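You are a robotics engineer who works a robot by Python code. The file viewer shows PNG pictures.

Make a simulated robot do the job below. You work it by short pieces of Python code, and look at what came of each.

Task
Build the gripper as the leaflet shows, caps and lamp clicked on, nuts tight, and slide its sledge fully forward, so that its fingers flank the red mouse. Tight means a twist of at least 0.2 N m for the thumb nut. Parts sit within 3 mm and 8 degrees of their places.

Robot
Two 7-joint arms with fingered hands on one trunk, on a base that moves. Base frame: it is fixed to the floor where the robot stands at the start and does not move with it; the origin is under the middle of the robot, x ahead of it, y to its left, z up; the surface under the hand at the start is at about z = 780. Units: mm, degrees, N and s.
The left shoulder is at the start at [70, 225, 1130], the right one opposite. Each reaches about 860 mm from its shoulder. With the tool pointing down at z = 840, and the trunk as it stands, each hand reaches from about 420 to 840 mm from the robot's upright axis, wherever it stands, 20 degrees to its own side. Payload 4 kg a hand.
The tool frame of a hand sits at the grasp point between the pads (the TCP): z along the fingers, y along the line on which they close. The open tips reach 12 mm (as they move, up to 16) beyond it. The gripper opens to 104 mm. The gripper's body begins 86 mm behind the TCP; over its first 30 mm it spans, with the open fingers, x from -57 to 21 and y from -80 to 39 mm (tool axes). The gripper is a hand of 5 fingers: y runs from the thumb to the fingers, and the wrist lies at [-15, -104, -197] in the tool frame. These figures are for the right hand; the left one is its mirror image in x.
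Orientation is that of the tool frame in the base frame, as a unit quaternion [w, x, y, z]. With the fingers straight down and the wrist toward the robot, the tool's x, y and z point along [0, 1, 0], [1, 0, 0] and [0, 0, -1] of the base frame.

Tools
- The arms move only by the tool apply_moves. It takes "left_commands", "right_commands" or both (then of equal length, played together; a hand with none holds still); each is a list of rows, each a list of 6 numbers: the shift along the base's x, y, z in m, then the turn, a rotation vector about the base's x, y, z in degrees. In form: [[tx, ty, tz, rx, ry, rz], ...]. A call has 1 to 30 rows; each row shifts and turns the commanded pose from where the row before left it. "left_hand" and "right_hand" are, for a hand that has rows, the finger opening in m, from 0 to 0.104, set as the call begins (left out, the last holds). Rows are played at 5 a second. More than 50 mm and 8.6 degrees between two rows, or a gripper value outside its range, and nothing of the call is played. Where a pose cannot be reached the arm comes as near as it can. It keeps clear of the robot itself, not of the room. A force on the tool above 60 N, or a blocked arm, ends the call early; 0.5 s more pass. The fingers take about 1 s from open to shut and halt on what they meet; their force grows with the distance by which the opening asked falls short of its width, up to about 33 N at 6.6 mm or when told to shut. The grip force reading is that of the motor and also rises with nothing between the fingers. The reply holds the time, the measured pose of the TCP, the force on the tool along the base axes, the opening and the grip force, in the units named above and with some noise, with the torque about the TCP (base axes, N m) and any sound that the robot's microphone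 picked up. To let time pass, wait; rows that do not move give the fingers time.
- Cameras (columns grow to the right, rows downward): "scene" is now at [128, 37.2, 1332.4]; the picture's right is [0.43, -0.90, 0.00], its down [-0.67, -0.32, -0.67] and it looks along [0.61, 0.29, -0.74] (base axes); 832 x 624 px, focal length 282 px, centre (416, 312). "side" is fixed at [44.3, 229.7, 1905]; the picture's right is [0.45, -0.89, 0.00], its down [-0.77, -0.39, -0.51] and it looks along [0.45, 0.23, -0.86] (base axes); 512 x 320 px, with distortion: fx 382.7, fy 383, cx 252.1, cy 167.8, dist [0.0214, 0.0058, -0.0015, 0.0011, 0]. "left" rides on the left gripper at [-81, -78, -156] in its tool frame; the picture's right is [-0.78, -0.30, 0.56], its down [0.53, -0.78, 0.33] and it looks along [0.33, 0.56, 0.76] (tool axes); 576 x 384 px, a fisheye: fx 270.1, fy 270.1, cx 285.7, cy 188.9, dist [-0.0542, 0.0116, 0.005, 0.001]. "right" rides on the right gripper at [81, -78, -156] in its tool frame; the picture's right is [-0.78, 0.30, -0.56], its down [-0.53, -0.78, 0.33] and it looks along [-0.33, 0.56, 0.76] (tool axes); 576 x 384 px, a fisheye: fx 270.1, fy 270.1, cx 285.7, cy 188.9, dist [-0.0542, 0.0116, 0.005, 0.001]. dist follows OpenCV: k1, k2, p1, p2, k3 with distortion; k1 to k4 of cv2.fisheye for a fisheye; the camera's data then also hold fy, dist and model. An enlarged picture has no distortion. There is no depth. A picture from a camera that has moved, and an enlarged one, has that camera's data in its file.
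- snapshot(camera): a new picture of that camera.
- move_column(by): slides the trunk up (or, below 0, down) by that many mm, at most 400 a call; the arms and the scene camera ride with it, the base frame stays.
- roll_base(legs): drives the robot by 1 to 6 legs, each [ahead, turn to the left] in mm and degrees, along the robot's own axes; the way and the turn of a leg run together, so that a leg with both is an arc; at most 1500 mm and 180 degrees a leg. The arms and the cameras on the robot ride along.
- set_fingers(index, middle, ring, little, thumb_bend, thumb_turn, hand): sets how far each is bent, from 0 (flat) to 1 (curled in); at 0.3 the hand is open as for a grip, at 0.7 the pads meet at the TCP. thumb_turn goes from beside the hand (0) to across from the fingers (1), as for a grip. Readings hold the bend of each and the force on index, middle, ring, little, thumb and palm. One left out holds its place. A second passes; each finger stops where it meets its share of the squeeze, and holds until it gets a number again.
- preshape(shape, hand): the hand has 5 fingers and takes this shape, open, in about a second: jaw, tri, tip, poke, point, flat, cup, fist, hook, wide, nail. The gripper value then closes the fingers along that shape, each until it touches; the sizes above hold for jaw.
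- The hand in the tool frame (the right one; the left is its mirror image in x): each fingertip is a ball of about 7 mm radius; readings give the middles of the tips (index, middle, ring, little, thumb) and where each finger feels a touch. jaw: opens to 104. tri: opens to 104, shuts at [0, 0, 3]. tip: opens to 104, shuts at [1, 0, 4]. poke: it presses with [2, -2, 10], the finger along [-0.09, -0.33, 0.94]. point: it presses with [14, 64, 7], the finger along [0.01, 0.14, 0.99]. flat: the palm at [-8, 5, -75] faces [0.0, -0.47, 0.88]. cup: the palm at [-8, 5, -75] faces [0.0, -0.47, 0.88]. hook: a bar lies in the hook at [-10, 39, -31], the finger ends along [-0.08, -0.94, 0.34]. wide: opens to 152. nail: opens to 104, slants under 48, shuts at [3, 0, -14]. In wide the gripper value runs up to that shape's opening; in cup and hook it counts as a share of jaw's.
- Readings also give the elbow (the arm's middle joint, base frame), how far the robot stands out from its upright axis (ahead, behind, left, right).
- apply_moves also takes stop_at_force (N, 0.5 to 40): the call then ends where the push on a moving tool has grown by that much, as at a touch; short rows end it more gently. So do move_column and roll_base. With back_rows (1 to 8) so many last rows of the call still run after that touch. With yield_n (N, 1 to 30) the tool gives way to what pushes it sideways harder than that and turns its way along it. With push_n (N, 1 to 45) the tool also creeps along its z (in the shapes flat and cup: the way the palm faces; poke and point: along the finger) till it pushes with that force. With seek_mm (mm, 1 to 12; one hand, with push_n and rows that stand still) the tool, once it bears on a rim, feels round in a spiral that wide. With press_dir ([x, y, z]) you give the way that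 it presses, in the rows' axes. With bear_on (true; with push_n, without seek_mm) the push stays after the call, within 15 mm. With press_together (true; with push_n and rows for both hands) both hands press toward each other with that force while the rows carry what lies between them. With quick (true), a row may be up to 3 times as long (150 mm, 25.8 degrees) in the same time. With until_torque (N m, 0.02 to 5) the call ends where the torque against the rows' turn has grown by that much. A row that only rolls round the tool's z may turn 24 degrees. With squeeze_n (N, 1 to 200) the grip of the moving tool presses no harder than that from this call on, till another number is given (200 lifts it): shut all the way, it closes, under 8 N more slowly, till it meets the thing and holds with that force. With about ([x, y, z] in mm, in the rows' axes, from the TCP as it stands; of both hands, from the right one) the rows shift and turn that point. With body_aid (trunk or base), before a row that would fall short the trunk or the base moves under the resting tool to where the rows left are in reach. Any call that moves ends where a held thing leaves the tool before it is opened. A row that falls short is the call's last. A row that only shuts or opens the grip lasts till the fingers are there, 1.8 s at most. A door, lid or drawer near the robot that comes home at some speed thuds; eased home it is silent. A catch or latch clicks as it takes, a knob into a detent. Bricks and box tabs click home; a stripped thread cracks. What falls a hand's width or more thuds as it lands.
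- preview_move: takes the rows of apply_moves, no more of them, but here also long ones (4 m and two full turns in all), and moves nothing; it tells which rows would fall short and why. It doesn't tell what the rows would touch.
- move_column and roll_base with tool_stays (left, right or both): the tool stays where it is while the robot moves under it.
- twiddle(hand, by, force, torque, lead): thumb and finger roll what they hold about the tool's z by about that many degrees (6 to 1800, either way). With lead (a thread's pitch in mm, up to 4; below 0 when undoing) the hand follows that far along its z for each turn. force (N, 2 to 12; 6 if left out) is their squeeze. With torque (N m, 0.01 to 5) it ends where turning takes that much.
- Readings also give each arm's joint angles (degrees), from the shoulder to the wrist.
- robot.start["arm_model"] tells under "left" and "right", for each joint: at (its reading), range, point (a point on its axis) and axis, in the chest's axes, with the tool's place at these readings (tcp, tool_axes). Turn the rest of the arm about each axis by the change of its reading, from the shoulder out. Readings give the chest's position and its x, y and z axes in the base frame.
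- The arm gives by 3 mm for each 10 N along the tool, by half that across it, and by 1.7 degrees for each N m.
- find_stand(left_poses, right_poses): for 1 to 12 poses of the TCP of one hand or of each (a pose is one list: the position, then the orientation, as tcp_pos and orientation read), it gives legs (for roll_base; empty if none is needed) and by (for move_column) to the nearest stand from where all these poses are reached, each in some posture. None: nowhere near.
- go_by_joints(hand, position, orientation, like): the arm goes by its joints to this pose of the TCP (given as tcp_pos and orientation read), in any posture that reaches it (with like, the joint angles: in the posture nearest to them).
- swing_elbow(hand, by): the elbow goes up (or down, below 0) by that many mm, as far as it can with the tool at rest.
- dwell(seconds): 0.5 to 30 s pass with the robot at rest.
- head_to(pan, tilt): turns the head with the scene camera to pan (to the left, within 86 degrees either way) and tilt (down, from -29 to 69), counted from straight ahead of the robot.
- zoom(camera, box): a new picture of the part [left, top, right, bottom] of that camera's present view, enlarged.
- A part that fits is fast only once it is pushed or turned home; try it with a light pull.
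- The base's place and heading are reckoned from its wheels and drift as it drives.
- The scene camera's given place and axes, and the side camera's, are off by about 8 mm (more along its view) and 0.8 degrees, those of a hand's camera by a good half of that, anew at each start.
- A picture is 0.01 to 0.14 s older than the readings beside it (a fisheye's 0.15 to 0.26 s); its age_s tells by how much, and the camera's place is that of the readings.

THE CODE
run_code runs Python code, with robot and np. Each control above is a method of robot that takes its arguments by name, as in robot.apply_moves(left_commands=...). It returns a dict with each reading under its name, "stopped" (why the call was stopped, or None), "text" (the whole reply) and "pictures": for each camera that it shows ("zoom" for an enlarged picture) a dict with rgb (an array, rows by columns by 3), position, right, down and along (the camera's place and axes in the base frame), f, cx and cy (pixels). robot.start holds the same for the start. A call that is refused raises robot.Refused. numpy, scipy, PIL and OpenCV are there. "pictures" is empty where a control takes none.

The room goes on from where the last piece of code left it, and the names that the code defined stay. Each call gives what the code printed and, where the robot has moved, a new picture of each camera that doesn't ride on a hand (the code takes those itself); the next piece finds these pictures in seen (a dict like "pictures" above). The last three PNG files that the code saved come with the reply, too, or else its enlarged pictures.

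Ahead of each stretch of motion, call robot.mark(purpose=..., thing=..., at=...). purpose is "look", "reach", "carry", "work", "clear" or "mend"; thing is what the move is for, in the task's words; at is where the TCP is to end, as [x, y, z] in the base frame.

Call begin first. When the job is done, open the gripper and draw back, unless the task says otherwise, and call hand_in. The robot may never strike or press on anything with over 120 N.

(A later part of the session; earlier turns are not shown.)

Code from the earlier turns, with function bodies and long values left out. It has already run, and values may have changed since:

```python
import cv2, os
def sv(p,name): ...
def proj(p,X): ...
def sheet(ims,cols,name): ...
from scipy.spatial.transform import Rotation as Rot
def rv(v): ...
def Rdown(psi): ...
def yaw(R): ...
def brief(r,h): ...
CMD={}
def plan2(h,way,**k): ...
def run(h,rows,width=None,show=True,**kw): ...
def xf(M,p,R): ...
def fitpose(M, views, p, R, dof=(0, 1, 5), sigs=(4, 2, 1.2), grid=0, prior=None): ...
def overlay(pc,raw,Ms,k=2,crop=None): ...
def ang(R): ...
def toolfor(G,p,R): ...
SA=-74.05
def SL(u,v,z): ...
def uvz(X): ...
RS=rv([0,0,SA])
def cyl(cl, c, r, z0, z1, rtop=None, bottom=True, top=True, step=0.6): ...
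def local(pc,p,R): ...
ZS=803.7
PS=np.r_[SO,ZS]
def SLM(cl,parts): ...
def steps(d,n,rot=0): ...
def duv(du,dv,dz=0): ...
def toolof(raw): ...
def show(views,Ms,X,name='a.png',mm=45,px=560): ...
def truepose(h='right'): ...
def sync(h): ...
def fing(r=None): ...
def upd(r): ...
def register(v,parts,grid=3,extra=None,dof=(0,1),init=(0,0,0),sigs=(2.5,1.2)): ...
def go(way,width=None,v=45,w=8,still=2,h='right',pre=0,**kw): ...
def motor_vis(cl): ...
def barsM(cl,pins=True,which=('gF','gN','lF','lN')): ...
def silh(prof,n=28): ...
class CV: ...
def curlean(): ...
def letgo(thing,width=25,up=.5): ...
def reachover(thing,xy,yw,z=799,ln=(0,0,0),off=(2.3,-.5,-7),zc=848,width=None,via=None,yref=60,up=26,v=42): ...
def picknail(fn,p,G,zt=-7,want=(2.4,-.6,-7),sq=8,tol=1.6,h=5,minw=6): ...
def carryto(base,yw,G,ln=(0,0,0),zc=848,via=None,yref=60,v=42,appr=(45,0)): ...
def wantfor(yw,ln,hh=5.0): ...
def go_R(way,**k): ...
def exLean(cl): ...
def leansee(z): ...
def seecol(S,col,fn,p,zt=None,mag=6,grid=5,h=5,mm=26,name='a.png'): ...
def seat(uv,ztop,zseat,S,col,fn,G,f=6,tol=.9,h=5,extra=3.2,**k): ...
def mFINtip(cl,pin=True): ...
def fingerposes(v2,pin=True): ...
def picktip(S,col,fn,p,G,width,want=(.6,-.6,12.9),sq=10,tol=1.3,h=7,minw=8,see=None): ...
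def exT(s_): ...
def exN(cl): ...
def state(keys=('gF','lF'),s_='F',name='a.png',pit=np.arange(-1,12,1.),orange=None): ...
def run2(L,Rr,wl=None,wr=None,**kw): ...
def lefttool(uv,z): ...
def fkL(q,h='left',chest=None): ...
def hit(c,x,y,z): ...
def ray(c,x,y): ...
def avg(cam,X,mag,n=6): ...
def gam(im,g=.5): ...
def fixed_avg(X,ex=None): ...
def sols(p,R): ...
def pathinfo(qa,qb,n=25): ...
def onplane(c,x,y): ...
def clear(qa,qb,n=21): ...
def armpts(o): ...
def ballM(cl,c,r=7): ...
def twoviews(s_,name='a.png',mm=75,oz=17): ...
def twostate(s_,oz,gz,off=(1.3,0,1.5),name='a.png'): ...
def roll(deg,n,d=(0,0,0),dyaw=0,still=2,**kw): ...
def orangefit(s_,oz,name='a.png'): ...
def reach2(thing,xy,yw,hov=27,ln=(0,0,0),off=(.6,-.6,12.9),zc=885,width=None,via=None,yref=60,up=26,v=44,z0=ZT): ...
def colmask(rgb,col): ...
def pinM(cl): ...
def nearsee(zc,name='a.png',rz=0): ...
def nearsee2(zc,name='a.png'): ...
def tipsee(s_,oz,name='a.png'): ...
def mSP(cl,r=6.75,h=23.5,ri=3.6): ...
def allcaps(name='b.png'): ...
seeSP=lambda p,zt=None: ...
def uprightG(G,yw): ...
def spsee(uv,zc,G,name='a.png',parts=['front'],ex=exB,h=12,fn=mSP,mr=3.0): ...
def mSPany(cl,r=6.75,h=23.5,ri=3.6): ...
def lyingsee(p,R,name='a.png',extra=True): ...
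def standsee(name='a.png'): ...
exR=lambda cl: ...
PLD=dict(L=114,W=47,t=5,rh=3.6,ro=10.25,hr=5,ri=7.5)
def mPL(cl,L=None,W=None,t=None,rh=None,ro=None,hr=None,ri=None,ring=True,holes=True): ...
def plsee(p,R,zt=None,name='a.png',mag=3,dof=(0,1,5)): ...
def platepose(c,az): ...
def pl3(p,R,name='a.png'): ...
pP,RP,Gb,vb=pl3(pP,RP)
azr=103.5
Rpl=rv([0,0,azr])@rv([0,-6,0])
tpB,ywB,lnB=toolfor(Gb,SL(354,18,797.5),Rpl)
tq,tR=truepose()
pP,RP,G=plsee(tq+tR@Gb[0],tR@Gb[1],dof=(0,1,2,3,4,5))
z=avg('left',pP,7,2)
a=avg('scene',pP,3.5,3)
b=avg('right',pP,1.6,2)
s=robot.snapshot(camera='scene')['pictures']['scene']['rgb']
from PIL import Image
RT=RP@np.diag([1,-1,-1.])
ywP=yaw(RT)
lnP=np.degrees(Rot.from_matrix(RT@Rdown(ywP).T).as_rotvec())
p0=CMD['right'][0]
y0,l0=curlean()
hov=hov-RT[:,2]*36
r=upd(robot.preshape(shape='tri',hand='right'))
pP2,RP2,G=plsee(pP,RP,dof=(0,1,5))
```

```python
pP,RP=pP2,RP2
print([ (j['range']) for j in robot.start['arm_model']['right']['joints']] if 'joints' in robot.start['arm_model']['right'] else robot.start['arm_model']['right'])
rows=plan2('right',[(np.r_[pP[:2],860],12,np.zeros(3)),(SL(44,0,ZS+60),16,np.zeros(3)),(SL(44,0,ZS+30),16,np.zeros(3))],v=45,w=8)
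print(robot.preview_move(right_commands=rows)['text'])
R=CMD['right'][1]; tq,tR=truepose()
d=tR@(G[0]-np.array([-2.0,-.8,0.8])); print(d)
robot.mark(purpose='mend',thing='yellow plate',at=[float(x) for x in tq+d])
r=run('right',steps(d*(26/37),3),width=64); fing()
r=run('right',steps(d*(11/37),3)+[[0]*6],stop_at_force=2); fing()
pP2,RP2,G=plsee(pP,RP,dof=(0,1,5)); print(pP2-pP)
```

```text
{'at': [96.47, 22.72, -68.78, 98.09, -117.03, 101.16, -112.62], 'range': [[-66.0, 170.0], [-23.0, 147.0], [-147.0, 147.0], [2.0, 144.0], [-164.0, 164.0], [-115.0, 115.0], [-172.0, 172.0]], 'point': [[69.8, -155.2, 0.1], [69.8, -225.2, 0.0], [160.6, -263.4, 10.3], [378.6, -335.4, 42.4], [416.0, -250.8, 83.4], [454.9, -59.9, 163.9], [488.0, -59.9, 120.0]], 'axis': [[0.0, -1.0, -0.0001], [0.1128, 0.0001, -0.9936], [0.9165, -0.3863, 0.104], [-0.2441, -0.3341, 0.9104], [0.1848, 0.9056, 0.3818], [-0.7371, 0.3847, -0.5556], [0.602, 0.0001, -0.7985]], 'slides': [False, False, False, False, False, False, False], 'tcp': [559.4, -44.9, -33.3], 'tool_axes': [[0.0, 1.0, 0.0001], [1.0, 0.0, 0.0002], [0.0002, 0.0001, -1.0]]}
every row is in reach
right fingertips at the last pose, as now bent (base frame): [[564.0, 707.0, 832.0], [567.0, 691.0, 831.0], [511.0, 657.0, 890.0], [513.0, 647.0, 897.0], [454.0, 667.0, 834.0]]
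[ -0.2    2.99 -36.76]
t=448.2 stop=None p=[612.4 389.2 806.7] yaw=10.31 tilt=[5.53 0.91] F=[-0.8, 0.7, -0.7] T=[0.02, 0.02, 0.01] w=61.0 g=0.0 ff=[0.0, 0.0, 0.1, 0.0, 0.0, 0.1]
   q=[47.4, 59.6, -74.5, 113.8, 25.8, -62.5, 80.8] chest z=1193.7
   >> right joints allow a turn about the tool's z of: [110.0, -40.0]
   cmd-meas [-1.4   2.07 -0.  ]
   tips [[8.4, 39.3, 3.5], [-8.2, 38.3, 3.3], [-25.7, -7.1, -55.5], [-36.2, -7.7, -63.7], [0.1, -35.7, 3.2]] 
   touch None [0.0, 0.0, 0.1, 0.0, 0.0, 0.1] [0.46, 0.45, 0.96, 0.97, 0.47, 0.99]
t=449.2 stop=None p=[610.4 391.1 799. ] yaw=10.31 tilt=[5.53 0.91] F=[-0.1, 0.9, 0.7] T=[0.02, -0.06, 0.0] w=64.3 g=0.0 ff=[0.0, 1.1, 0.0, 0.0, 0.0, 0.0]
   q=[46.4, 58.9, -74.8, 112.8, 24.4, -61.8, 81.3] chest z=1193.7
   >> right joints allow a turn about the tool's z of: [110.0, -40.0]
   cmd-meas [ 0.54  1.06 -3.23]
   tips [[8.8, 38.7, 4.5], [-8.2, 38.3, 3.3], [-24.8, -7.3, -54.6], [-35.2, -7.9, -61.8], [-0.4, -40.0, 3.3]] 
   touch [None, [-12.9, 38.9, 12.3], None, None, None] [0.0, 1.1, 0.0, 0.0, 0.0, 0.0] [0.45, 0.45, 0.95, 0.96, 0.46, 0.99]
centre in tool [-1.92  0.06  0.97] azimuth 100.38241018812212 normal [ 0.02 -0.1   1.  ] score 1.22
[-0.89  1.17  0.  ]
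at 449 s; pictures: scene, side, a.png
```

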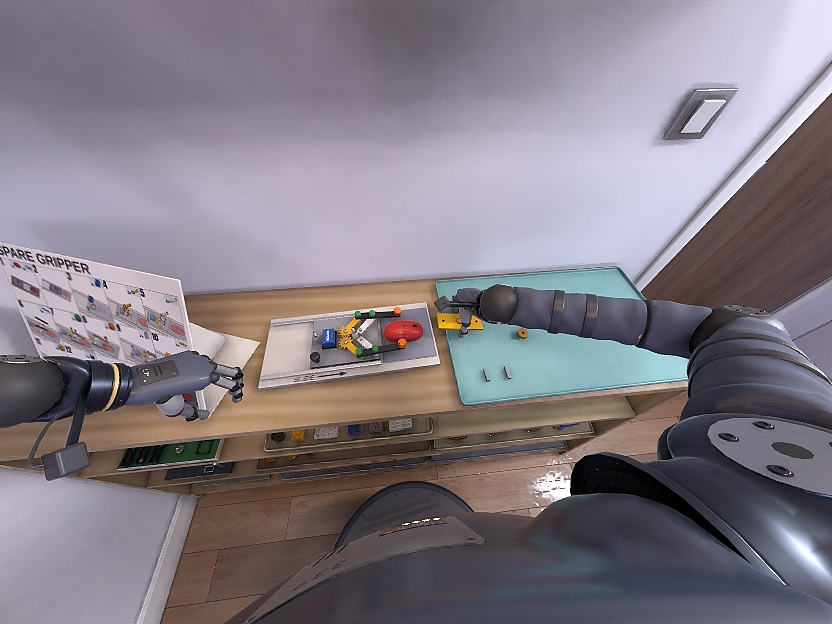

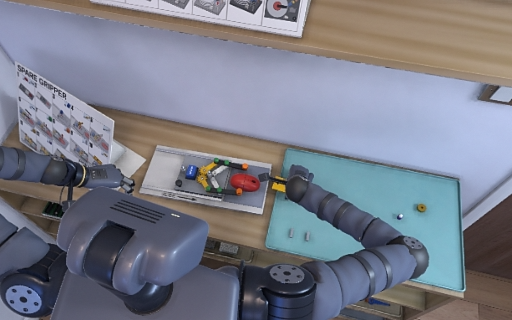

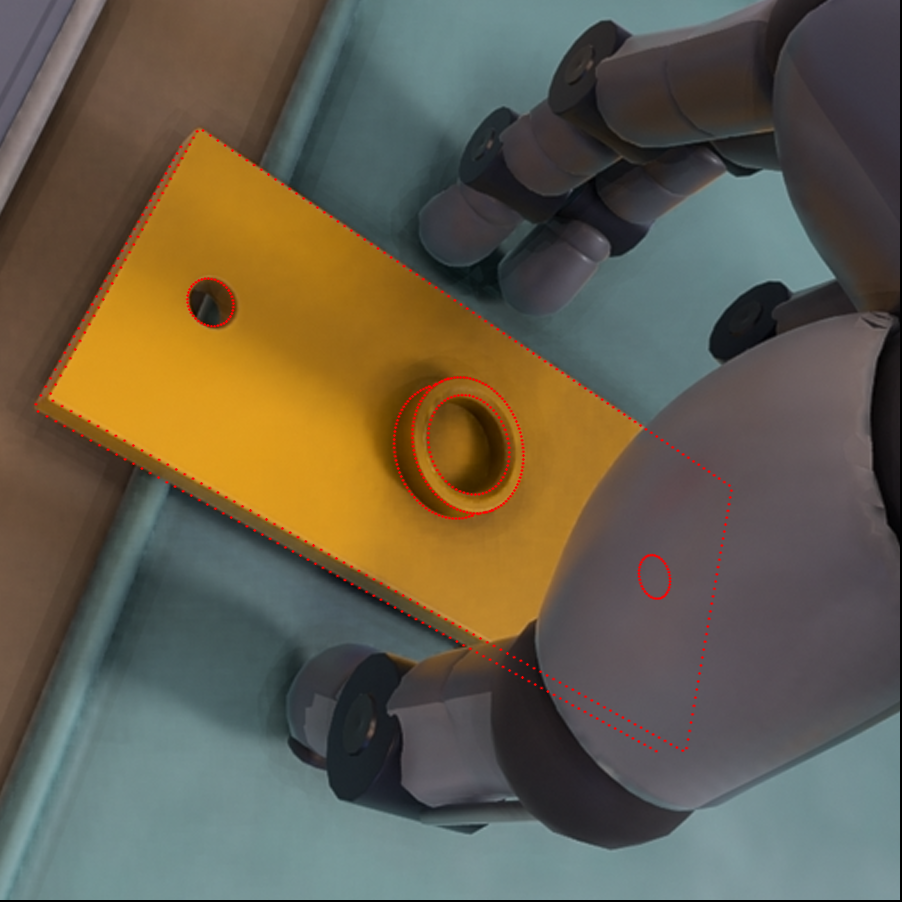

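```python
r=run('right',[[0]*6]*5,width=0,squeeze_n=12); fing()
pP2,RP2,G=plsee(pP2,RP2,dof=(0,1,5)); print(pP2-pP)
```

```text
t=451.2 stop=None p=[610.9 390.9 798.6] yaw=10.31 tilt=[5.46 0.82] F=[0.2, -0.5, 1.3] T=[0.01, -0.03, 0.01] w=41.7 g=11.5 ff=[6.1, 6.2, 0.0, 0.0, 11.2, 0.1]
   q=[46.3, 58.9, -74.8, 112.7, 24.4, -61.7, 81.3] chest z=1193.7
   >> right joints allow a turn about the tool's z of: [110.0, -40.0]
   cmd-meas [ 0.04  1.26 -2.83]
   tips [[9.6, 27.9, 3.5], [-9.2, 28.0, 4.3], [-24.5, -7.2, -62.7], [-35.5, -6.6, -67.6], [-0.4, -30.2, 3.2]] 
   touch [[9.5, 23.1, 3.6], [-8.5, 23.7, 5.3], None, None, [0.2, -25.5, 2.7]] [6.1, 6.2, 0.0, 0.0, 11.2, 0.1] [0.54, 0.54, 1.0, 1.0, 0.54, 1.0]
centre in tool [-1.99 -1.24  0.59] azimuth 100.58323240161677 normal [ 0.02 -0.1   1.  ] score 1.19
[-1.63  0.66  0.  ]
at 451 s; pictures: scene, side, a.png
```

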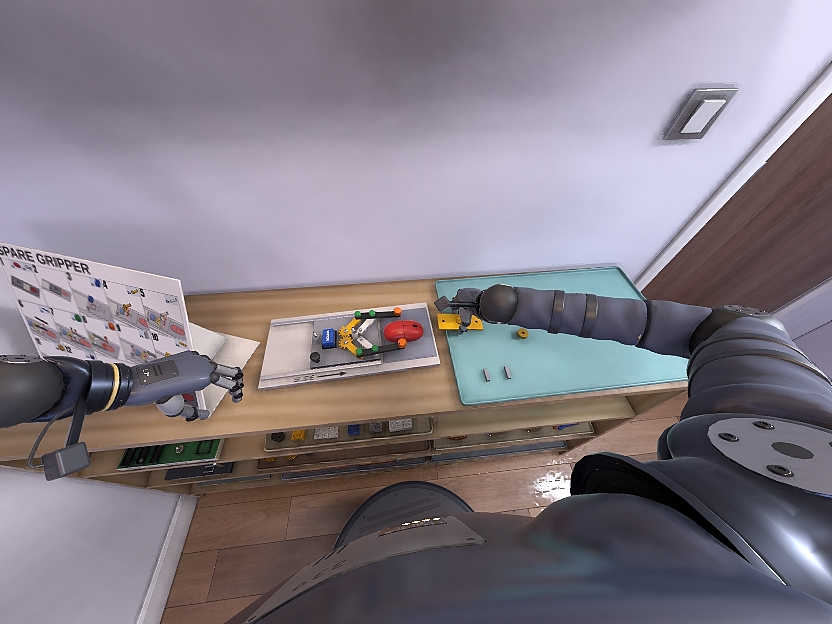

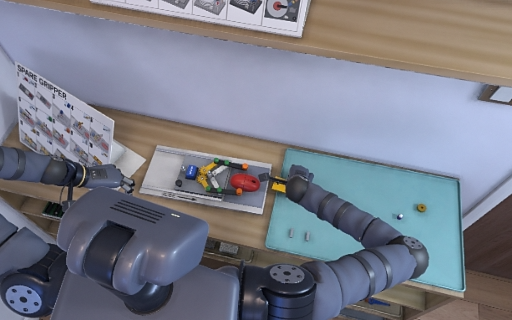

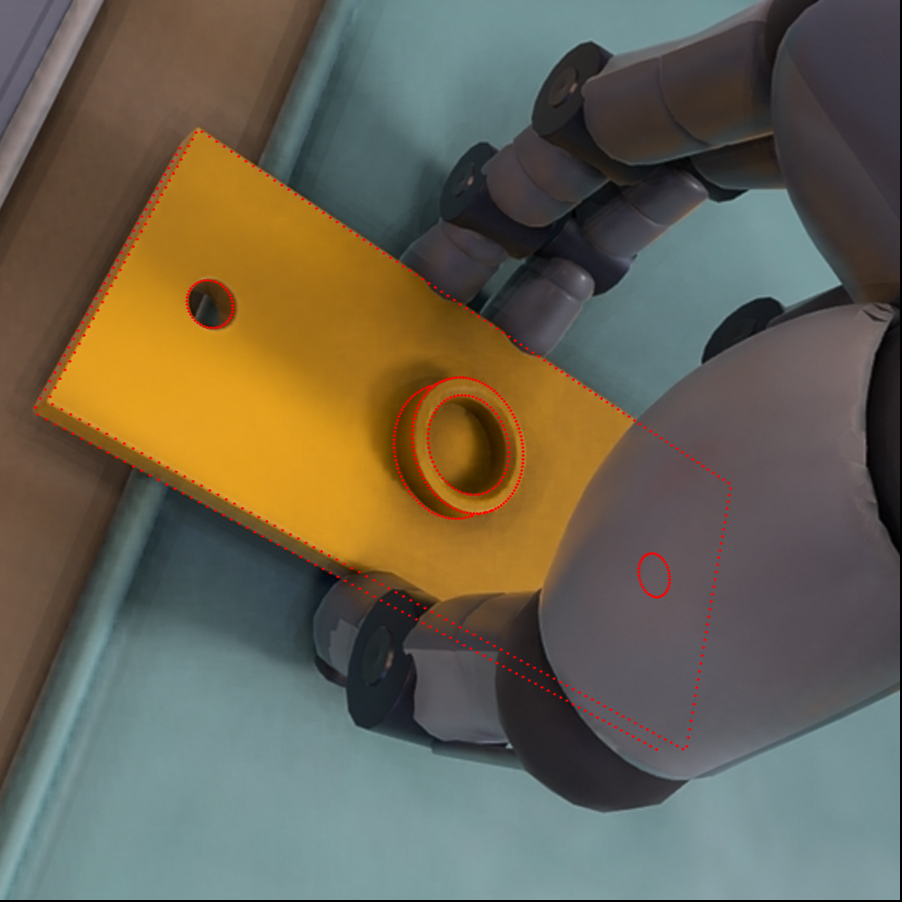

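```python
GP=G
tp,yw,ln=toolfor(GP,SL(44,0,ZS+1.7+42+6+7),rv([0,0,SA+180])); print(tp,yw,ln)
robot.mark(purpose='carry',thing='yellow plate',at=[float(x) for x in tp-[0,0,25.5]])
p0=CMD['right'][0]; y0,l0=curlean()
r=go([(p0+[0,0,10],y0,l0),(p0+duv(-2,0,30),y0+.5,l0*.4)],v=14,w=3,still=2); fing()
tq,tR=truepose(); p=tq+tR@GP[0]; R=tR@GP[1]
p,R,G,vs=pl3(p,R); show(vs[:1],[xf(mPL(local(vs[0][0],p,R)),p,R)],p,mm=68,px=900)
```

```text
[509.77 685.91 860.99] 15.647707617056483 [ 0.01 -0.28 -0.  ]
rows 6 wall 129
t=452.5 stop=None p=[611.4 393.  827.2] yaw=10.64 tilt=[2.32 0.46] F=[0.1, 0.5, -0.8] T=[-0.01, 0.04, -0.01] w=41.8 g=12.0 ff=[6.2, 5.4, 0.0, 0.0, 11.7, 0.1]
   q=[49.8, 58.4, -73.7, 115.6, 27.7, -68.7, 78.1] chest z=1193.7
   >> right joints allow a turn about the tool's z of: [110.0, -220.0]
   cmd-meas [-1.01  1.09 -1.43]
   tips [[9.6, 27.9, 3.5], [-9.2, 28.0, 4.3], [-25.6, -4.9, -65.2], [-37.4, -4.7, -71.4], [1.1, -30.6, 2.9]] 
   touch [[8.5, 23.0, 3.9], [-9.5, 23.1, 3.7], None, None, [-0.1, -25.1, 3.2]] [6.2, 5.4, 0.0, 0.0, 11.7, 0.1] [0.54, 0.54, 1.0, 1.0, 0.54, 1.0]
centre in tool [-1.51 -1.29  0.55] normal in tool [-0.01  0.01 -1.  ]
at 453 s; pictures: scene, side, a.png
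```

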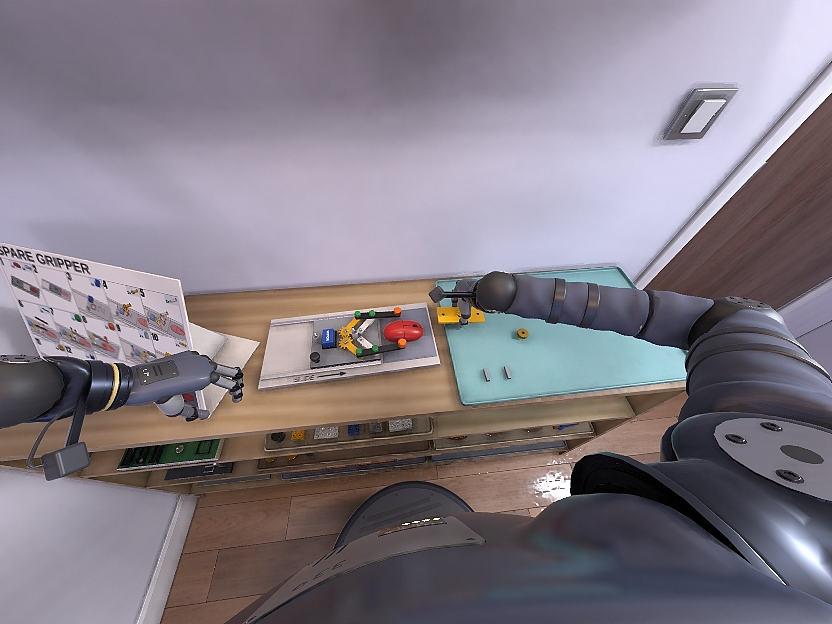

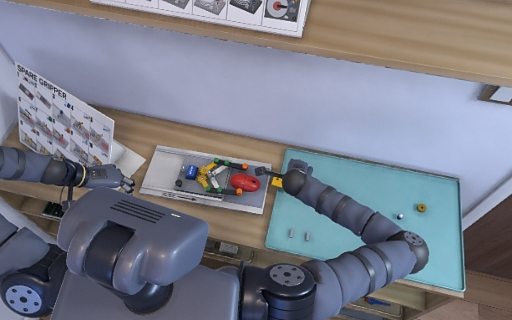

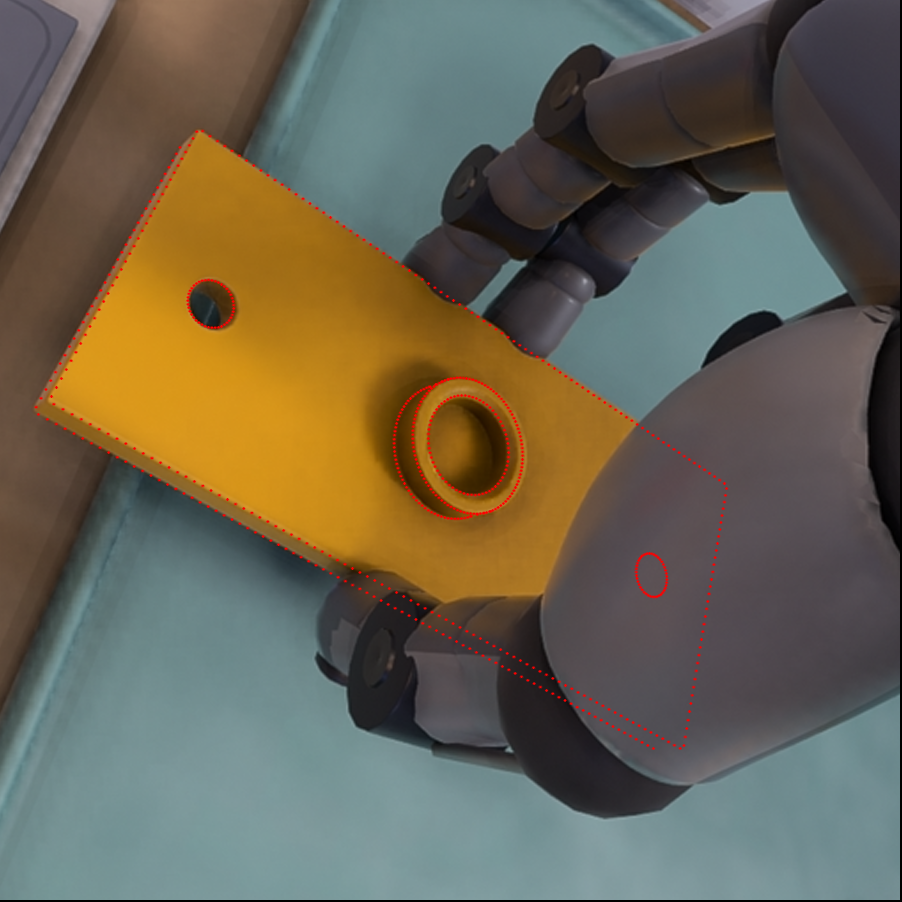

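```python
GP=(G[0],GP[1])
tp,yw,ln=toolfor(GP,SL(44,0,ZS+1.7+42+6+6),rv([0,0,SA+180])); ln=ln*0; print(tp,yw,ln)
p0=CMD['right'][0]; y0,l0=curlean()
r=go([(SL(325,14,856),12,l0*.3),(SL(200,6,876),14,ln),(tp+duv(35,0,13),yw,ln),(tp+duv(4,0,6),yw,ln),(tp,yw,ln)],v=34,w=5,still=3); fing()
tq,tR=truepose(); p=tq+tR@GP[0]; R=tR@GP[1]; print(uvz(p)-[0,0,ZS],ang(R)-SA)
vs=[avg('right',p,2.2,2),avg('scene',p,6,3),avg('left',p,6,3)]
sheet([Image.fromarray(v[1]['rgb']).resize((640,640*v[1]['rgb'].shape[0]//v[1]['rgb'].shape[1])) for v in vs],3,'a.png') if False else None
show(vs,[xf(mPL(local(v[0],p,R)),p,R) for v in vs],p-[0,0,10],mm=75,px=660)
```

```text
[509.95 685.46 859.95] 15.647707617056483 [ 0. -0. -0.]
rows 14 wall 129
t=455.4 stop=None p=[511.3 685.7 862.1] yaw=15.69 tilt=[0.07 0.09] F=[0.3, 0.1, -0.2] T=[0.02, -0.01, 0.02] w=41.8 g=11.7 ff=[6.2, 5.4, 0.1, 0.0, 11.6, 0.0]
   q=[60.6, 7.8, -80.1, 92.9, 24.1, -93.6, 84.6] chest z=1194.3
   >> right joints allow a turn about the tool's z of: [90.0, -170.0]
   cmd-meas [-1.35 -0.24 -2.15]
   tips [[9.6, 27.9, 3.5], [-9.2, 28.0, 4.3], [-25.6, -4.9, -65.2], [-37.4, -4.7, -71.4], [1.1, -30.6, 2.9]] 
   touch [[8.6, 23.9, 3.8], [-9.0, 22.2, 3.8], None, None, [1.0, -25.0, 3.0]] [6.2, 5.4, 0.1, 0.0, 11.6, 0.0] [0.54, 0.54, 1.0, 1.0, 0.54, 1.0]
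[44.56  1.46 56.32] 180.05241823433153
at 455 s; pictures: scene, side, a.png
```

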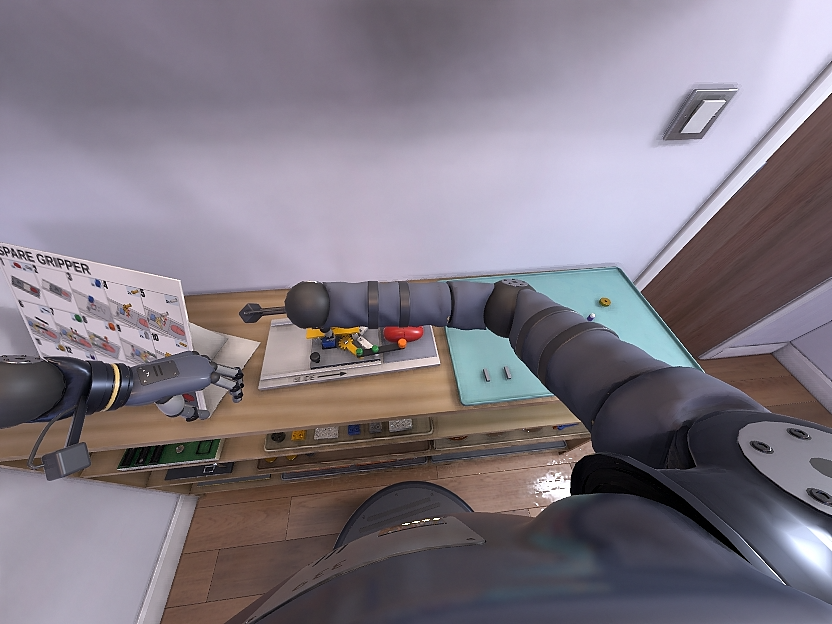

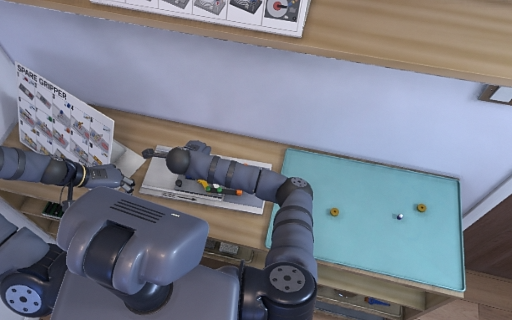

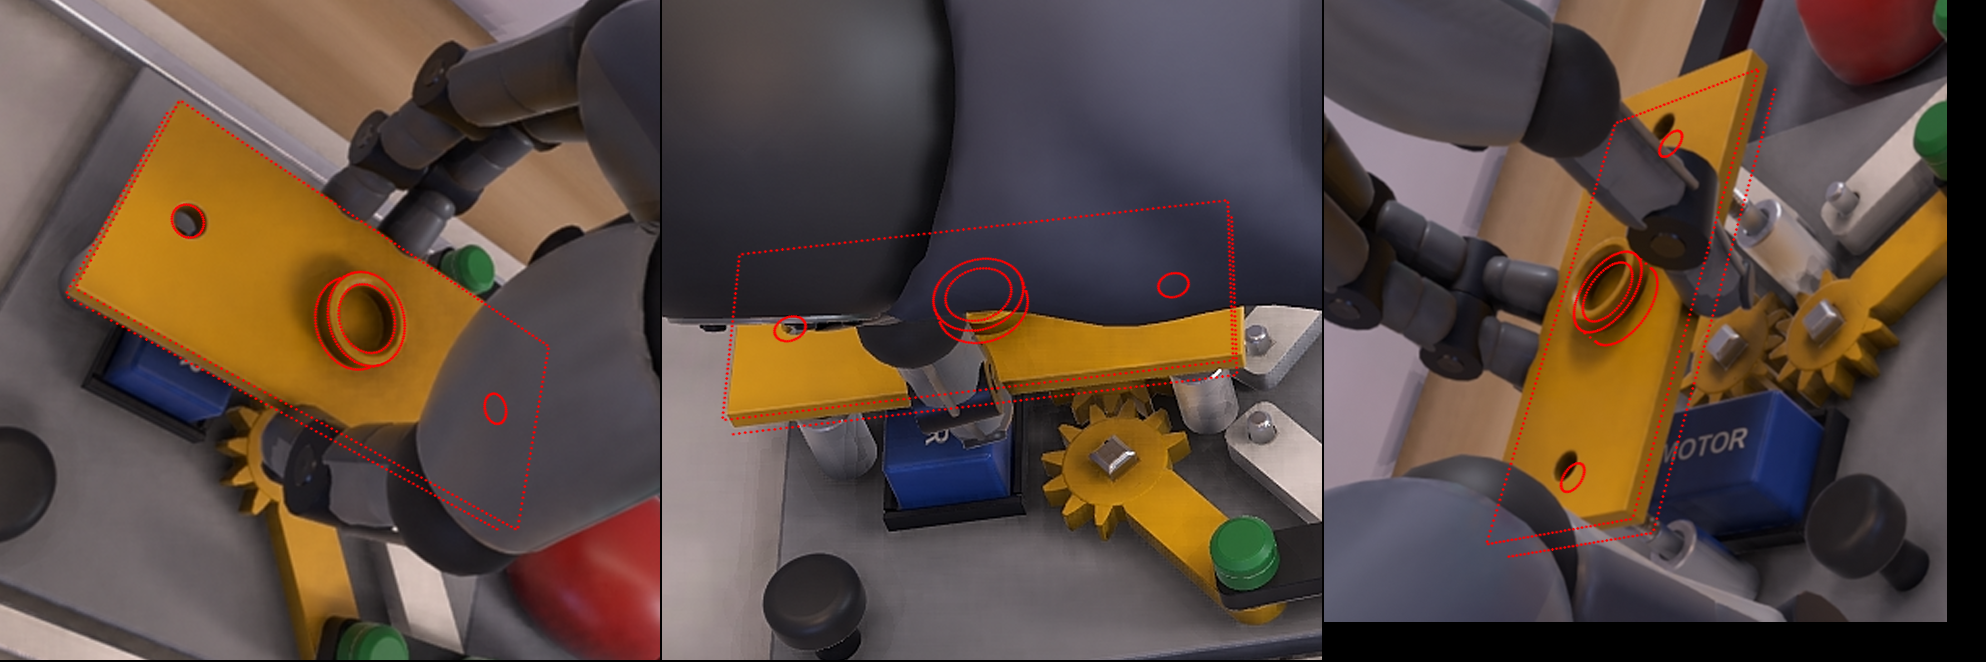

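```python
pH,RH=p,R
vr=avg('right',SL(40,-10,ZS+25),2.0,4); vl=avg('left',SL(44,0,ZS+35),6,5); vsn=avg('scene',SL(44,-10,ZS+25),6,5)
def big(v,k,g=.75): return cv2.resize(gam(v[1]['rgb'],g),None,fx=k,fy=k,interpolation=cv2.INTER_CUBIC)
Image.fromarray(big(vr,2)).save('a.png'); Image.fromarray(big(vl,2)).save('b.png'); Image.fromarray(big(vsn,1.6)).save('c.png')
```

```text
at 455 s; pictures: a.png, b.png, c.png
```

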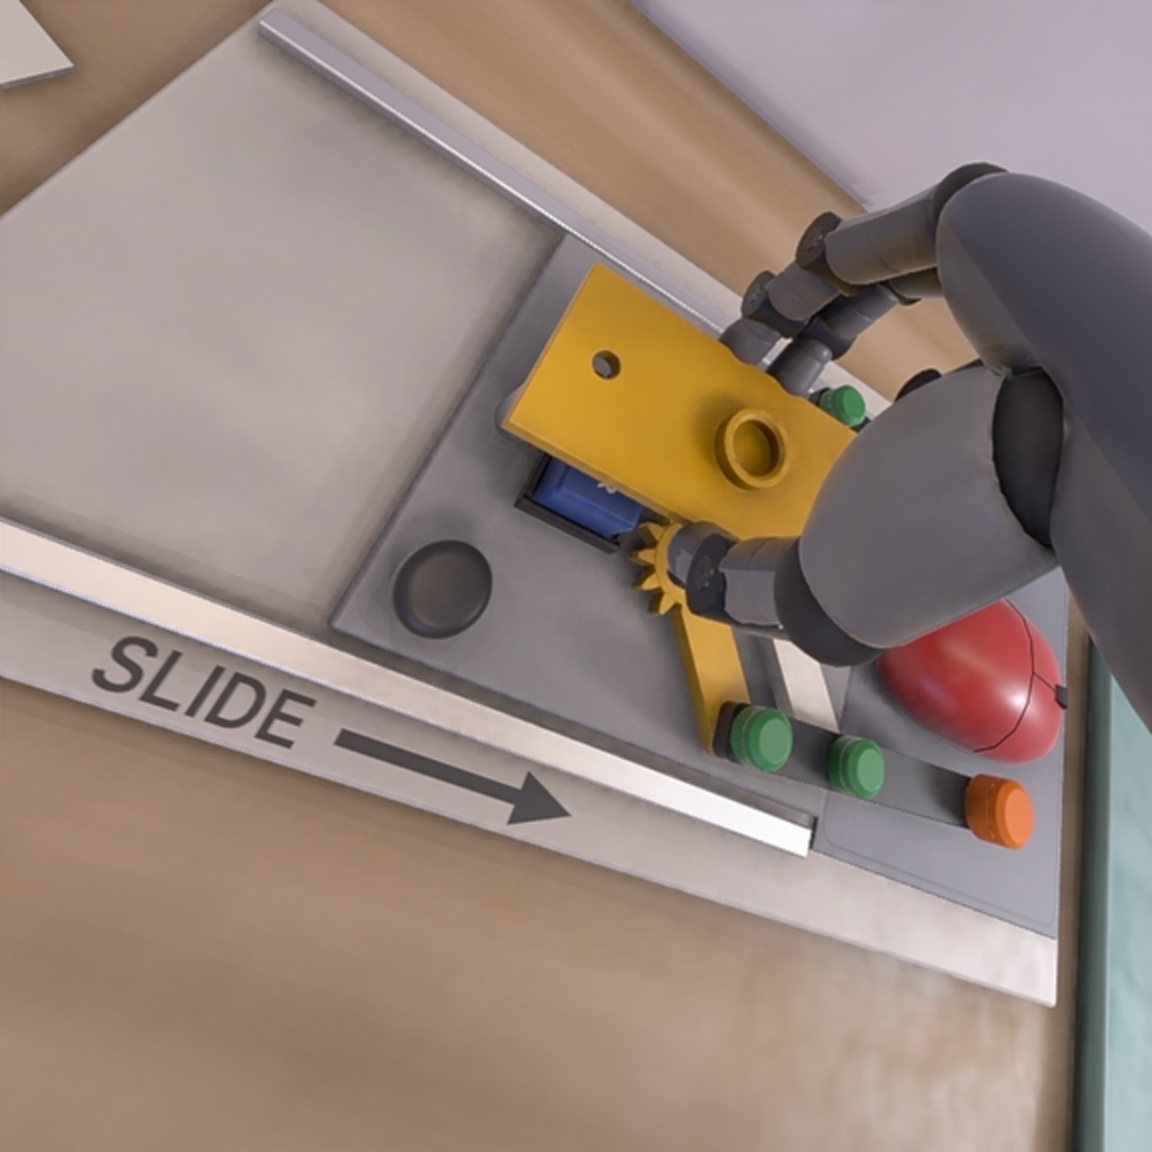

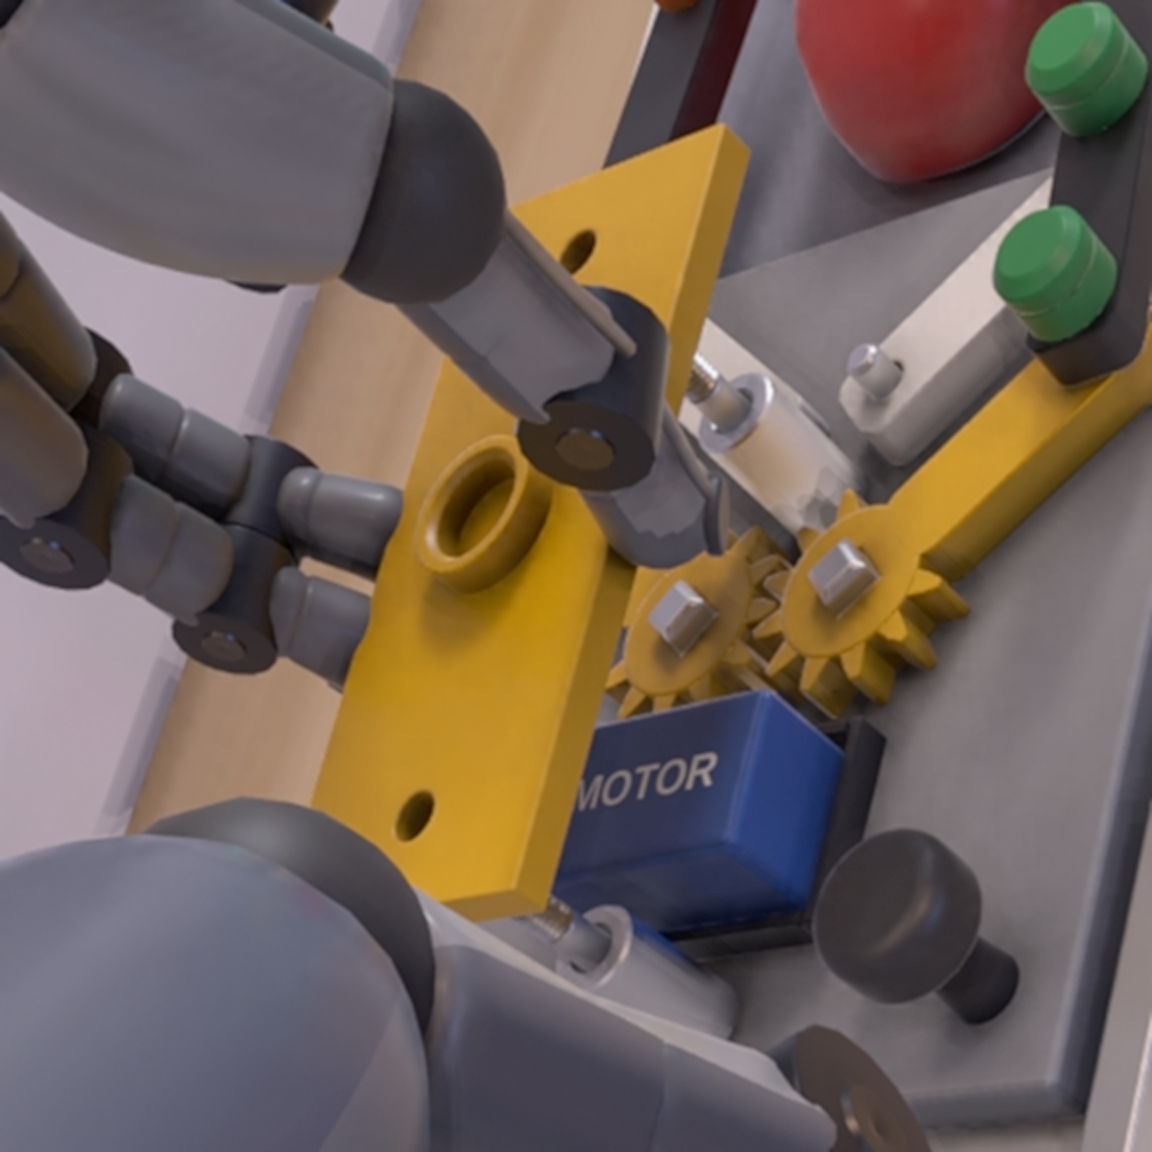

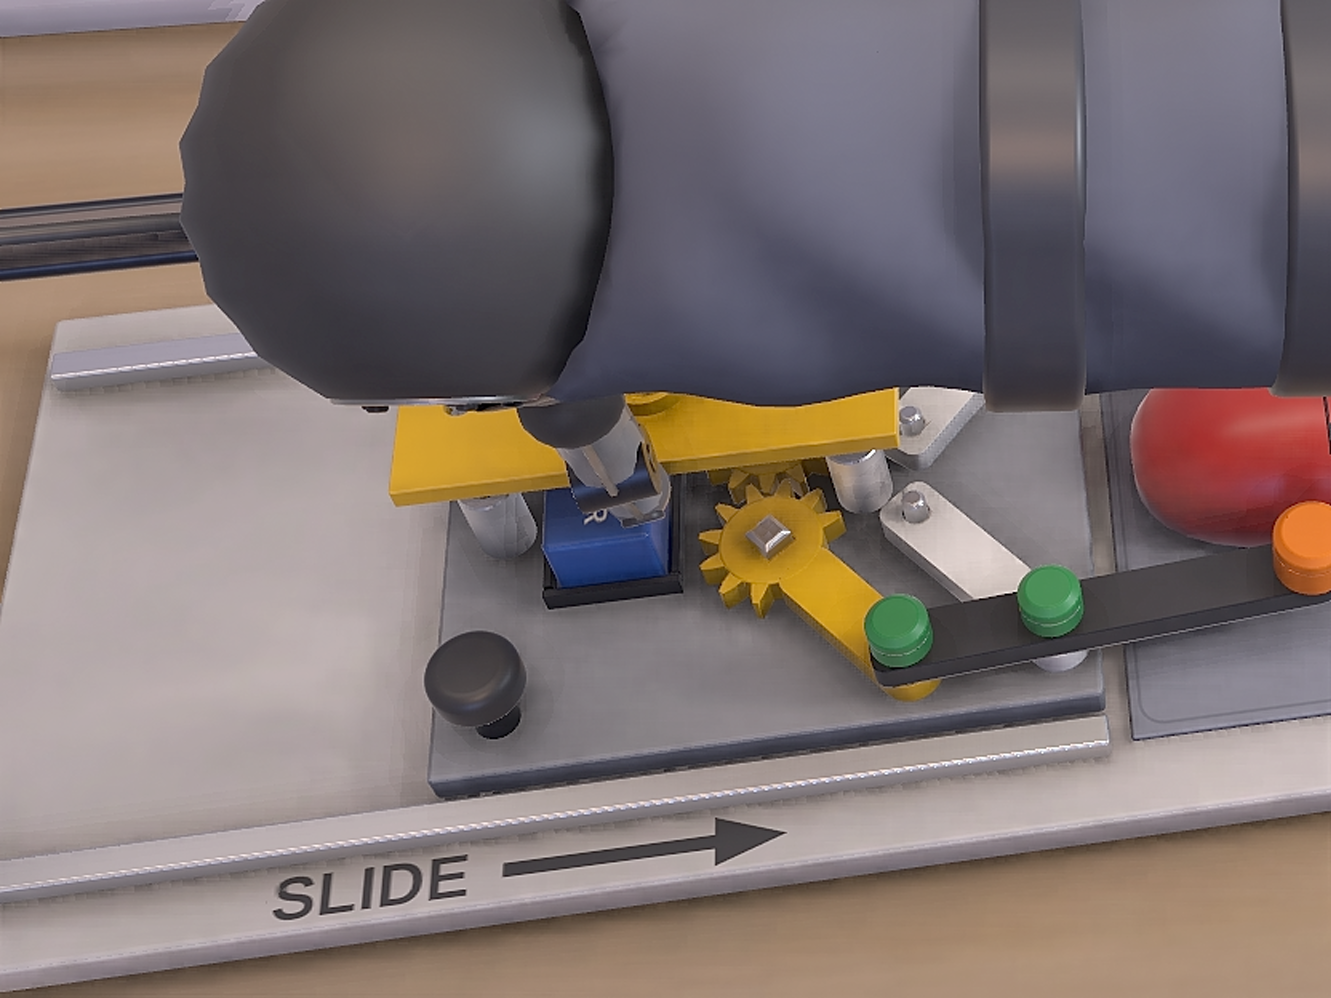

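```python
def inpoly(uv,poly): 
    P=np.array(poly,np.float32); return np.array([cv2.pointPolygonTest(P,(float(a),float(b)),False)>=0 for a,b in uv])
def plhull(pc,p,R,m=1.5):
    C=np.array([[x*(57.3+m),y*(23.5+m),z] for x in(-1,1) for y in(-1,1) for z in(-6-m,m)]); return cv2.convexHull(proj(pc,C@R.T+p).astype(np.float32))[:,0]
HM={'right':[np.array(q)/2 for q in([(715,340),(745,270),(815,205),(930,150),(1152,150),(1152,720),(1055,560),(870,675),(780,645),(690,625),(660,560),(680,515),(795,530),(810,470),(860,420),(800,400)],)],
    'left':[np.array(q)/2 for q in([(0,0),(400,0),(510,150),(515,215),(590,280),(675,330),(675,410),(740,490),(735,560),(640,580),(570,490),(510,460),(510,420),(400,310),(0,290)],[(0,300),(410,480),(385,580),(345,700),(0,700)],[(0,810),(250,785),(380,840),(430,890),(780,1040),(860,1020),(950,1152),(0,1152)])],
    'scene':[np.array(q)/1.6 for q in([(0,0),(1331,0),(1331,400),(1080,420),(900,395),(780,415),(640,405),(680,480),(670,530),(620,535),(565,490),(510,415),(330,415),(0,300)],)]}
def vis(pc,cam,Mw,extra=[]):
    uv=proj(pc,Mw[:,:3]); k=np.ones(len(uv),bool)
    for P in HM[cam]+extra: k&=~inpoly(uv,P)
    return k
def regP(v,p,R,init,dof=(0,1,5),off=np.zeros(3)):
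    cam=v[1]['cam']; pc=v[0]
    def ex(cl):
        o=[SLM(cl,['frame','sqF','sqN','rdF','rdN','edge']),motor_vis(cl),barsM(cl,False,which=('gN','lN','gF'))]
        o[0]=o[0][~((o[0][:,2]<6.5)&(o[0][:,2]>-.1)&(o[0][:,1]>-22)&(o[0][:,0]>12)&(o[0][:,0]<45))]
        o[2]=o[2][(np.abs(o[2][:,1])<41)]
        if cam=='left':
            for u in(0,88): o+=[cyl(cl,(u,0),2.95,24.5,42,1.9)]*4
        M=np.vstack(o); Mw=xf(M,PS+np.array(init),RS)
        return M[vis(pc,cam,Mw,[plhull(pc,p+off,R)])]
    return register(v,[],extra=ex,dof=dof,init=init,grid=3)
Vs=[regP(vr,pH,RH,(0,1,1.2)),regP(vsn,pH,RH,(1,0,1.55),off=np.array([1,0,1.])),regP(vl,pH,RH,(-.7,.4,3.75),off=np.array([0,0,3.]))]
print([(v[3],round(float(v[4]),2)) for v in Vs])
def fitP(Vs,p,R,dof=(0,1,2,3,4,5),prior=(3,3,3,2,2,2),grid=0,sigs=(3,1.8,1.2)):
    vs=[]
    for v in Vs:
        M=mPL(local(v[0],p,R)); vs.append((v[0],v[1],M[vis(v[0],v[1]['cam'],xf(M,p,R))]))
    p,R=fitpose(None,vs,p,R,dof=dof,sigs=sigs,prior=prior,grid=grid); return p,R,[xf(v[2],p,R) for v in vs]
v=Vs[0]; tq,tR=toolof(v[1]); p=PS+rv([0,0,-v[4]])@(tq+tR@GP[0]-PS-v[3]); R=rv([0,0,-v[4]])@tR@GP[1]; print('pred',uvz(p)-[0,0,ZS],ang(R)-SA,RS.T@R[:,2])
p,R,Ms=fitP(Vs,p,R); print('fit',uvz(p)-[0,0,ZS],ang(R)-SA,RS.T@R[:,2])
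for s_ in(1,-1): print('hole',uvz(p+R@[44*s_,0,-6])-[0,0,ZS])
ims=[overlay(v[0],dict(v[1],rgb=gam(v[1]['rgb'],.75)),[M,v[2]],k=k,crop=(SL(44,-8,ZS+30),c)) for v,M,k,c in zip(Vs,Ms,(3.5,3,2),(560,520,570))]
for im,n in zip(ims,'abc'): Image.fromarray(im).save(n+'.png')
```

```text
[(array([-0.57,  1.22,  0.2 ]), 0.34), (array([-2.7 , -2.08,  7.05]), 0.28), (array([ 0.84, -0.34,  2.75]), 0.14)]
pred [45.9   1.4  56.12] 179.70973638941658 [0.   0.01 1.  ]
fit [46.33  1.43 55.85] 178.95657335748143 [-0.02  0.01  1.  ]
hole [ 2.45  2.18 49.09]
hole [90.41  0.57 50.6 ]
at 455 s; pictures: a.png, b.png, c.png
```

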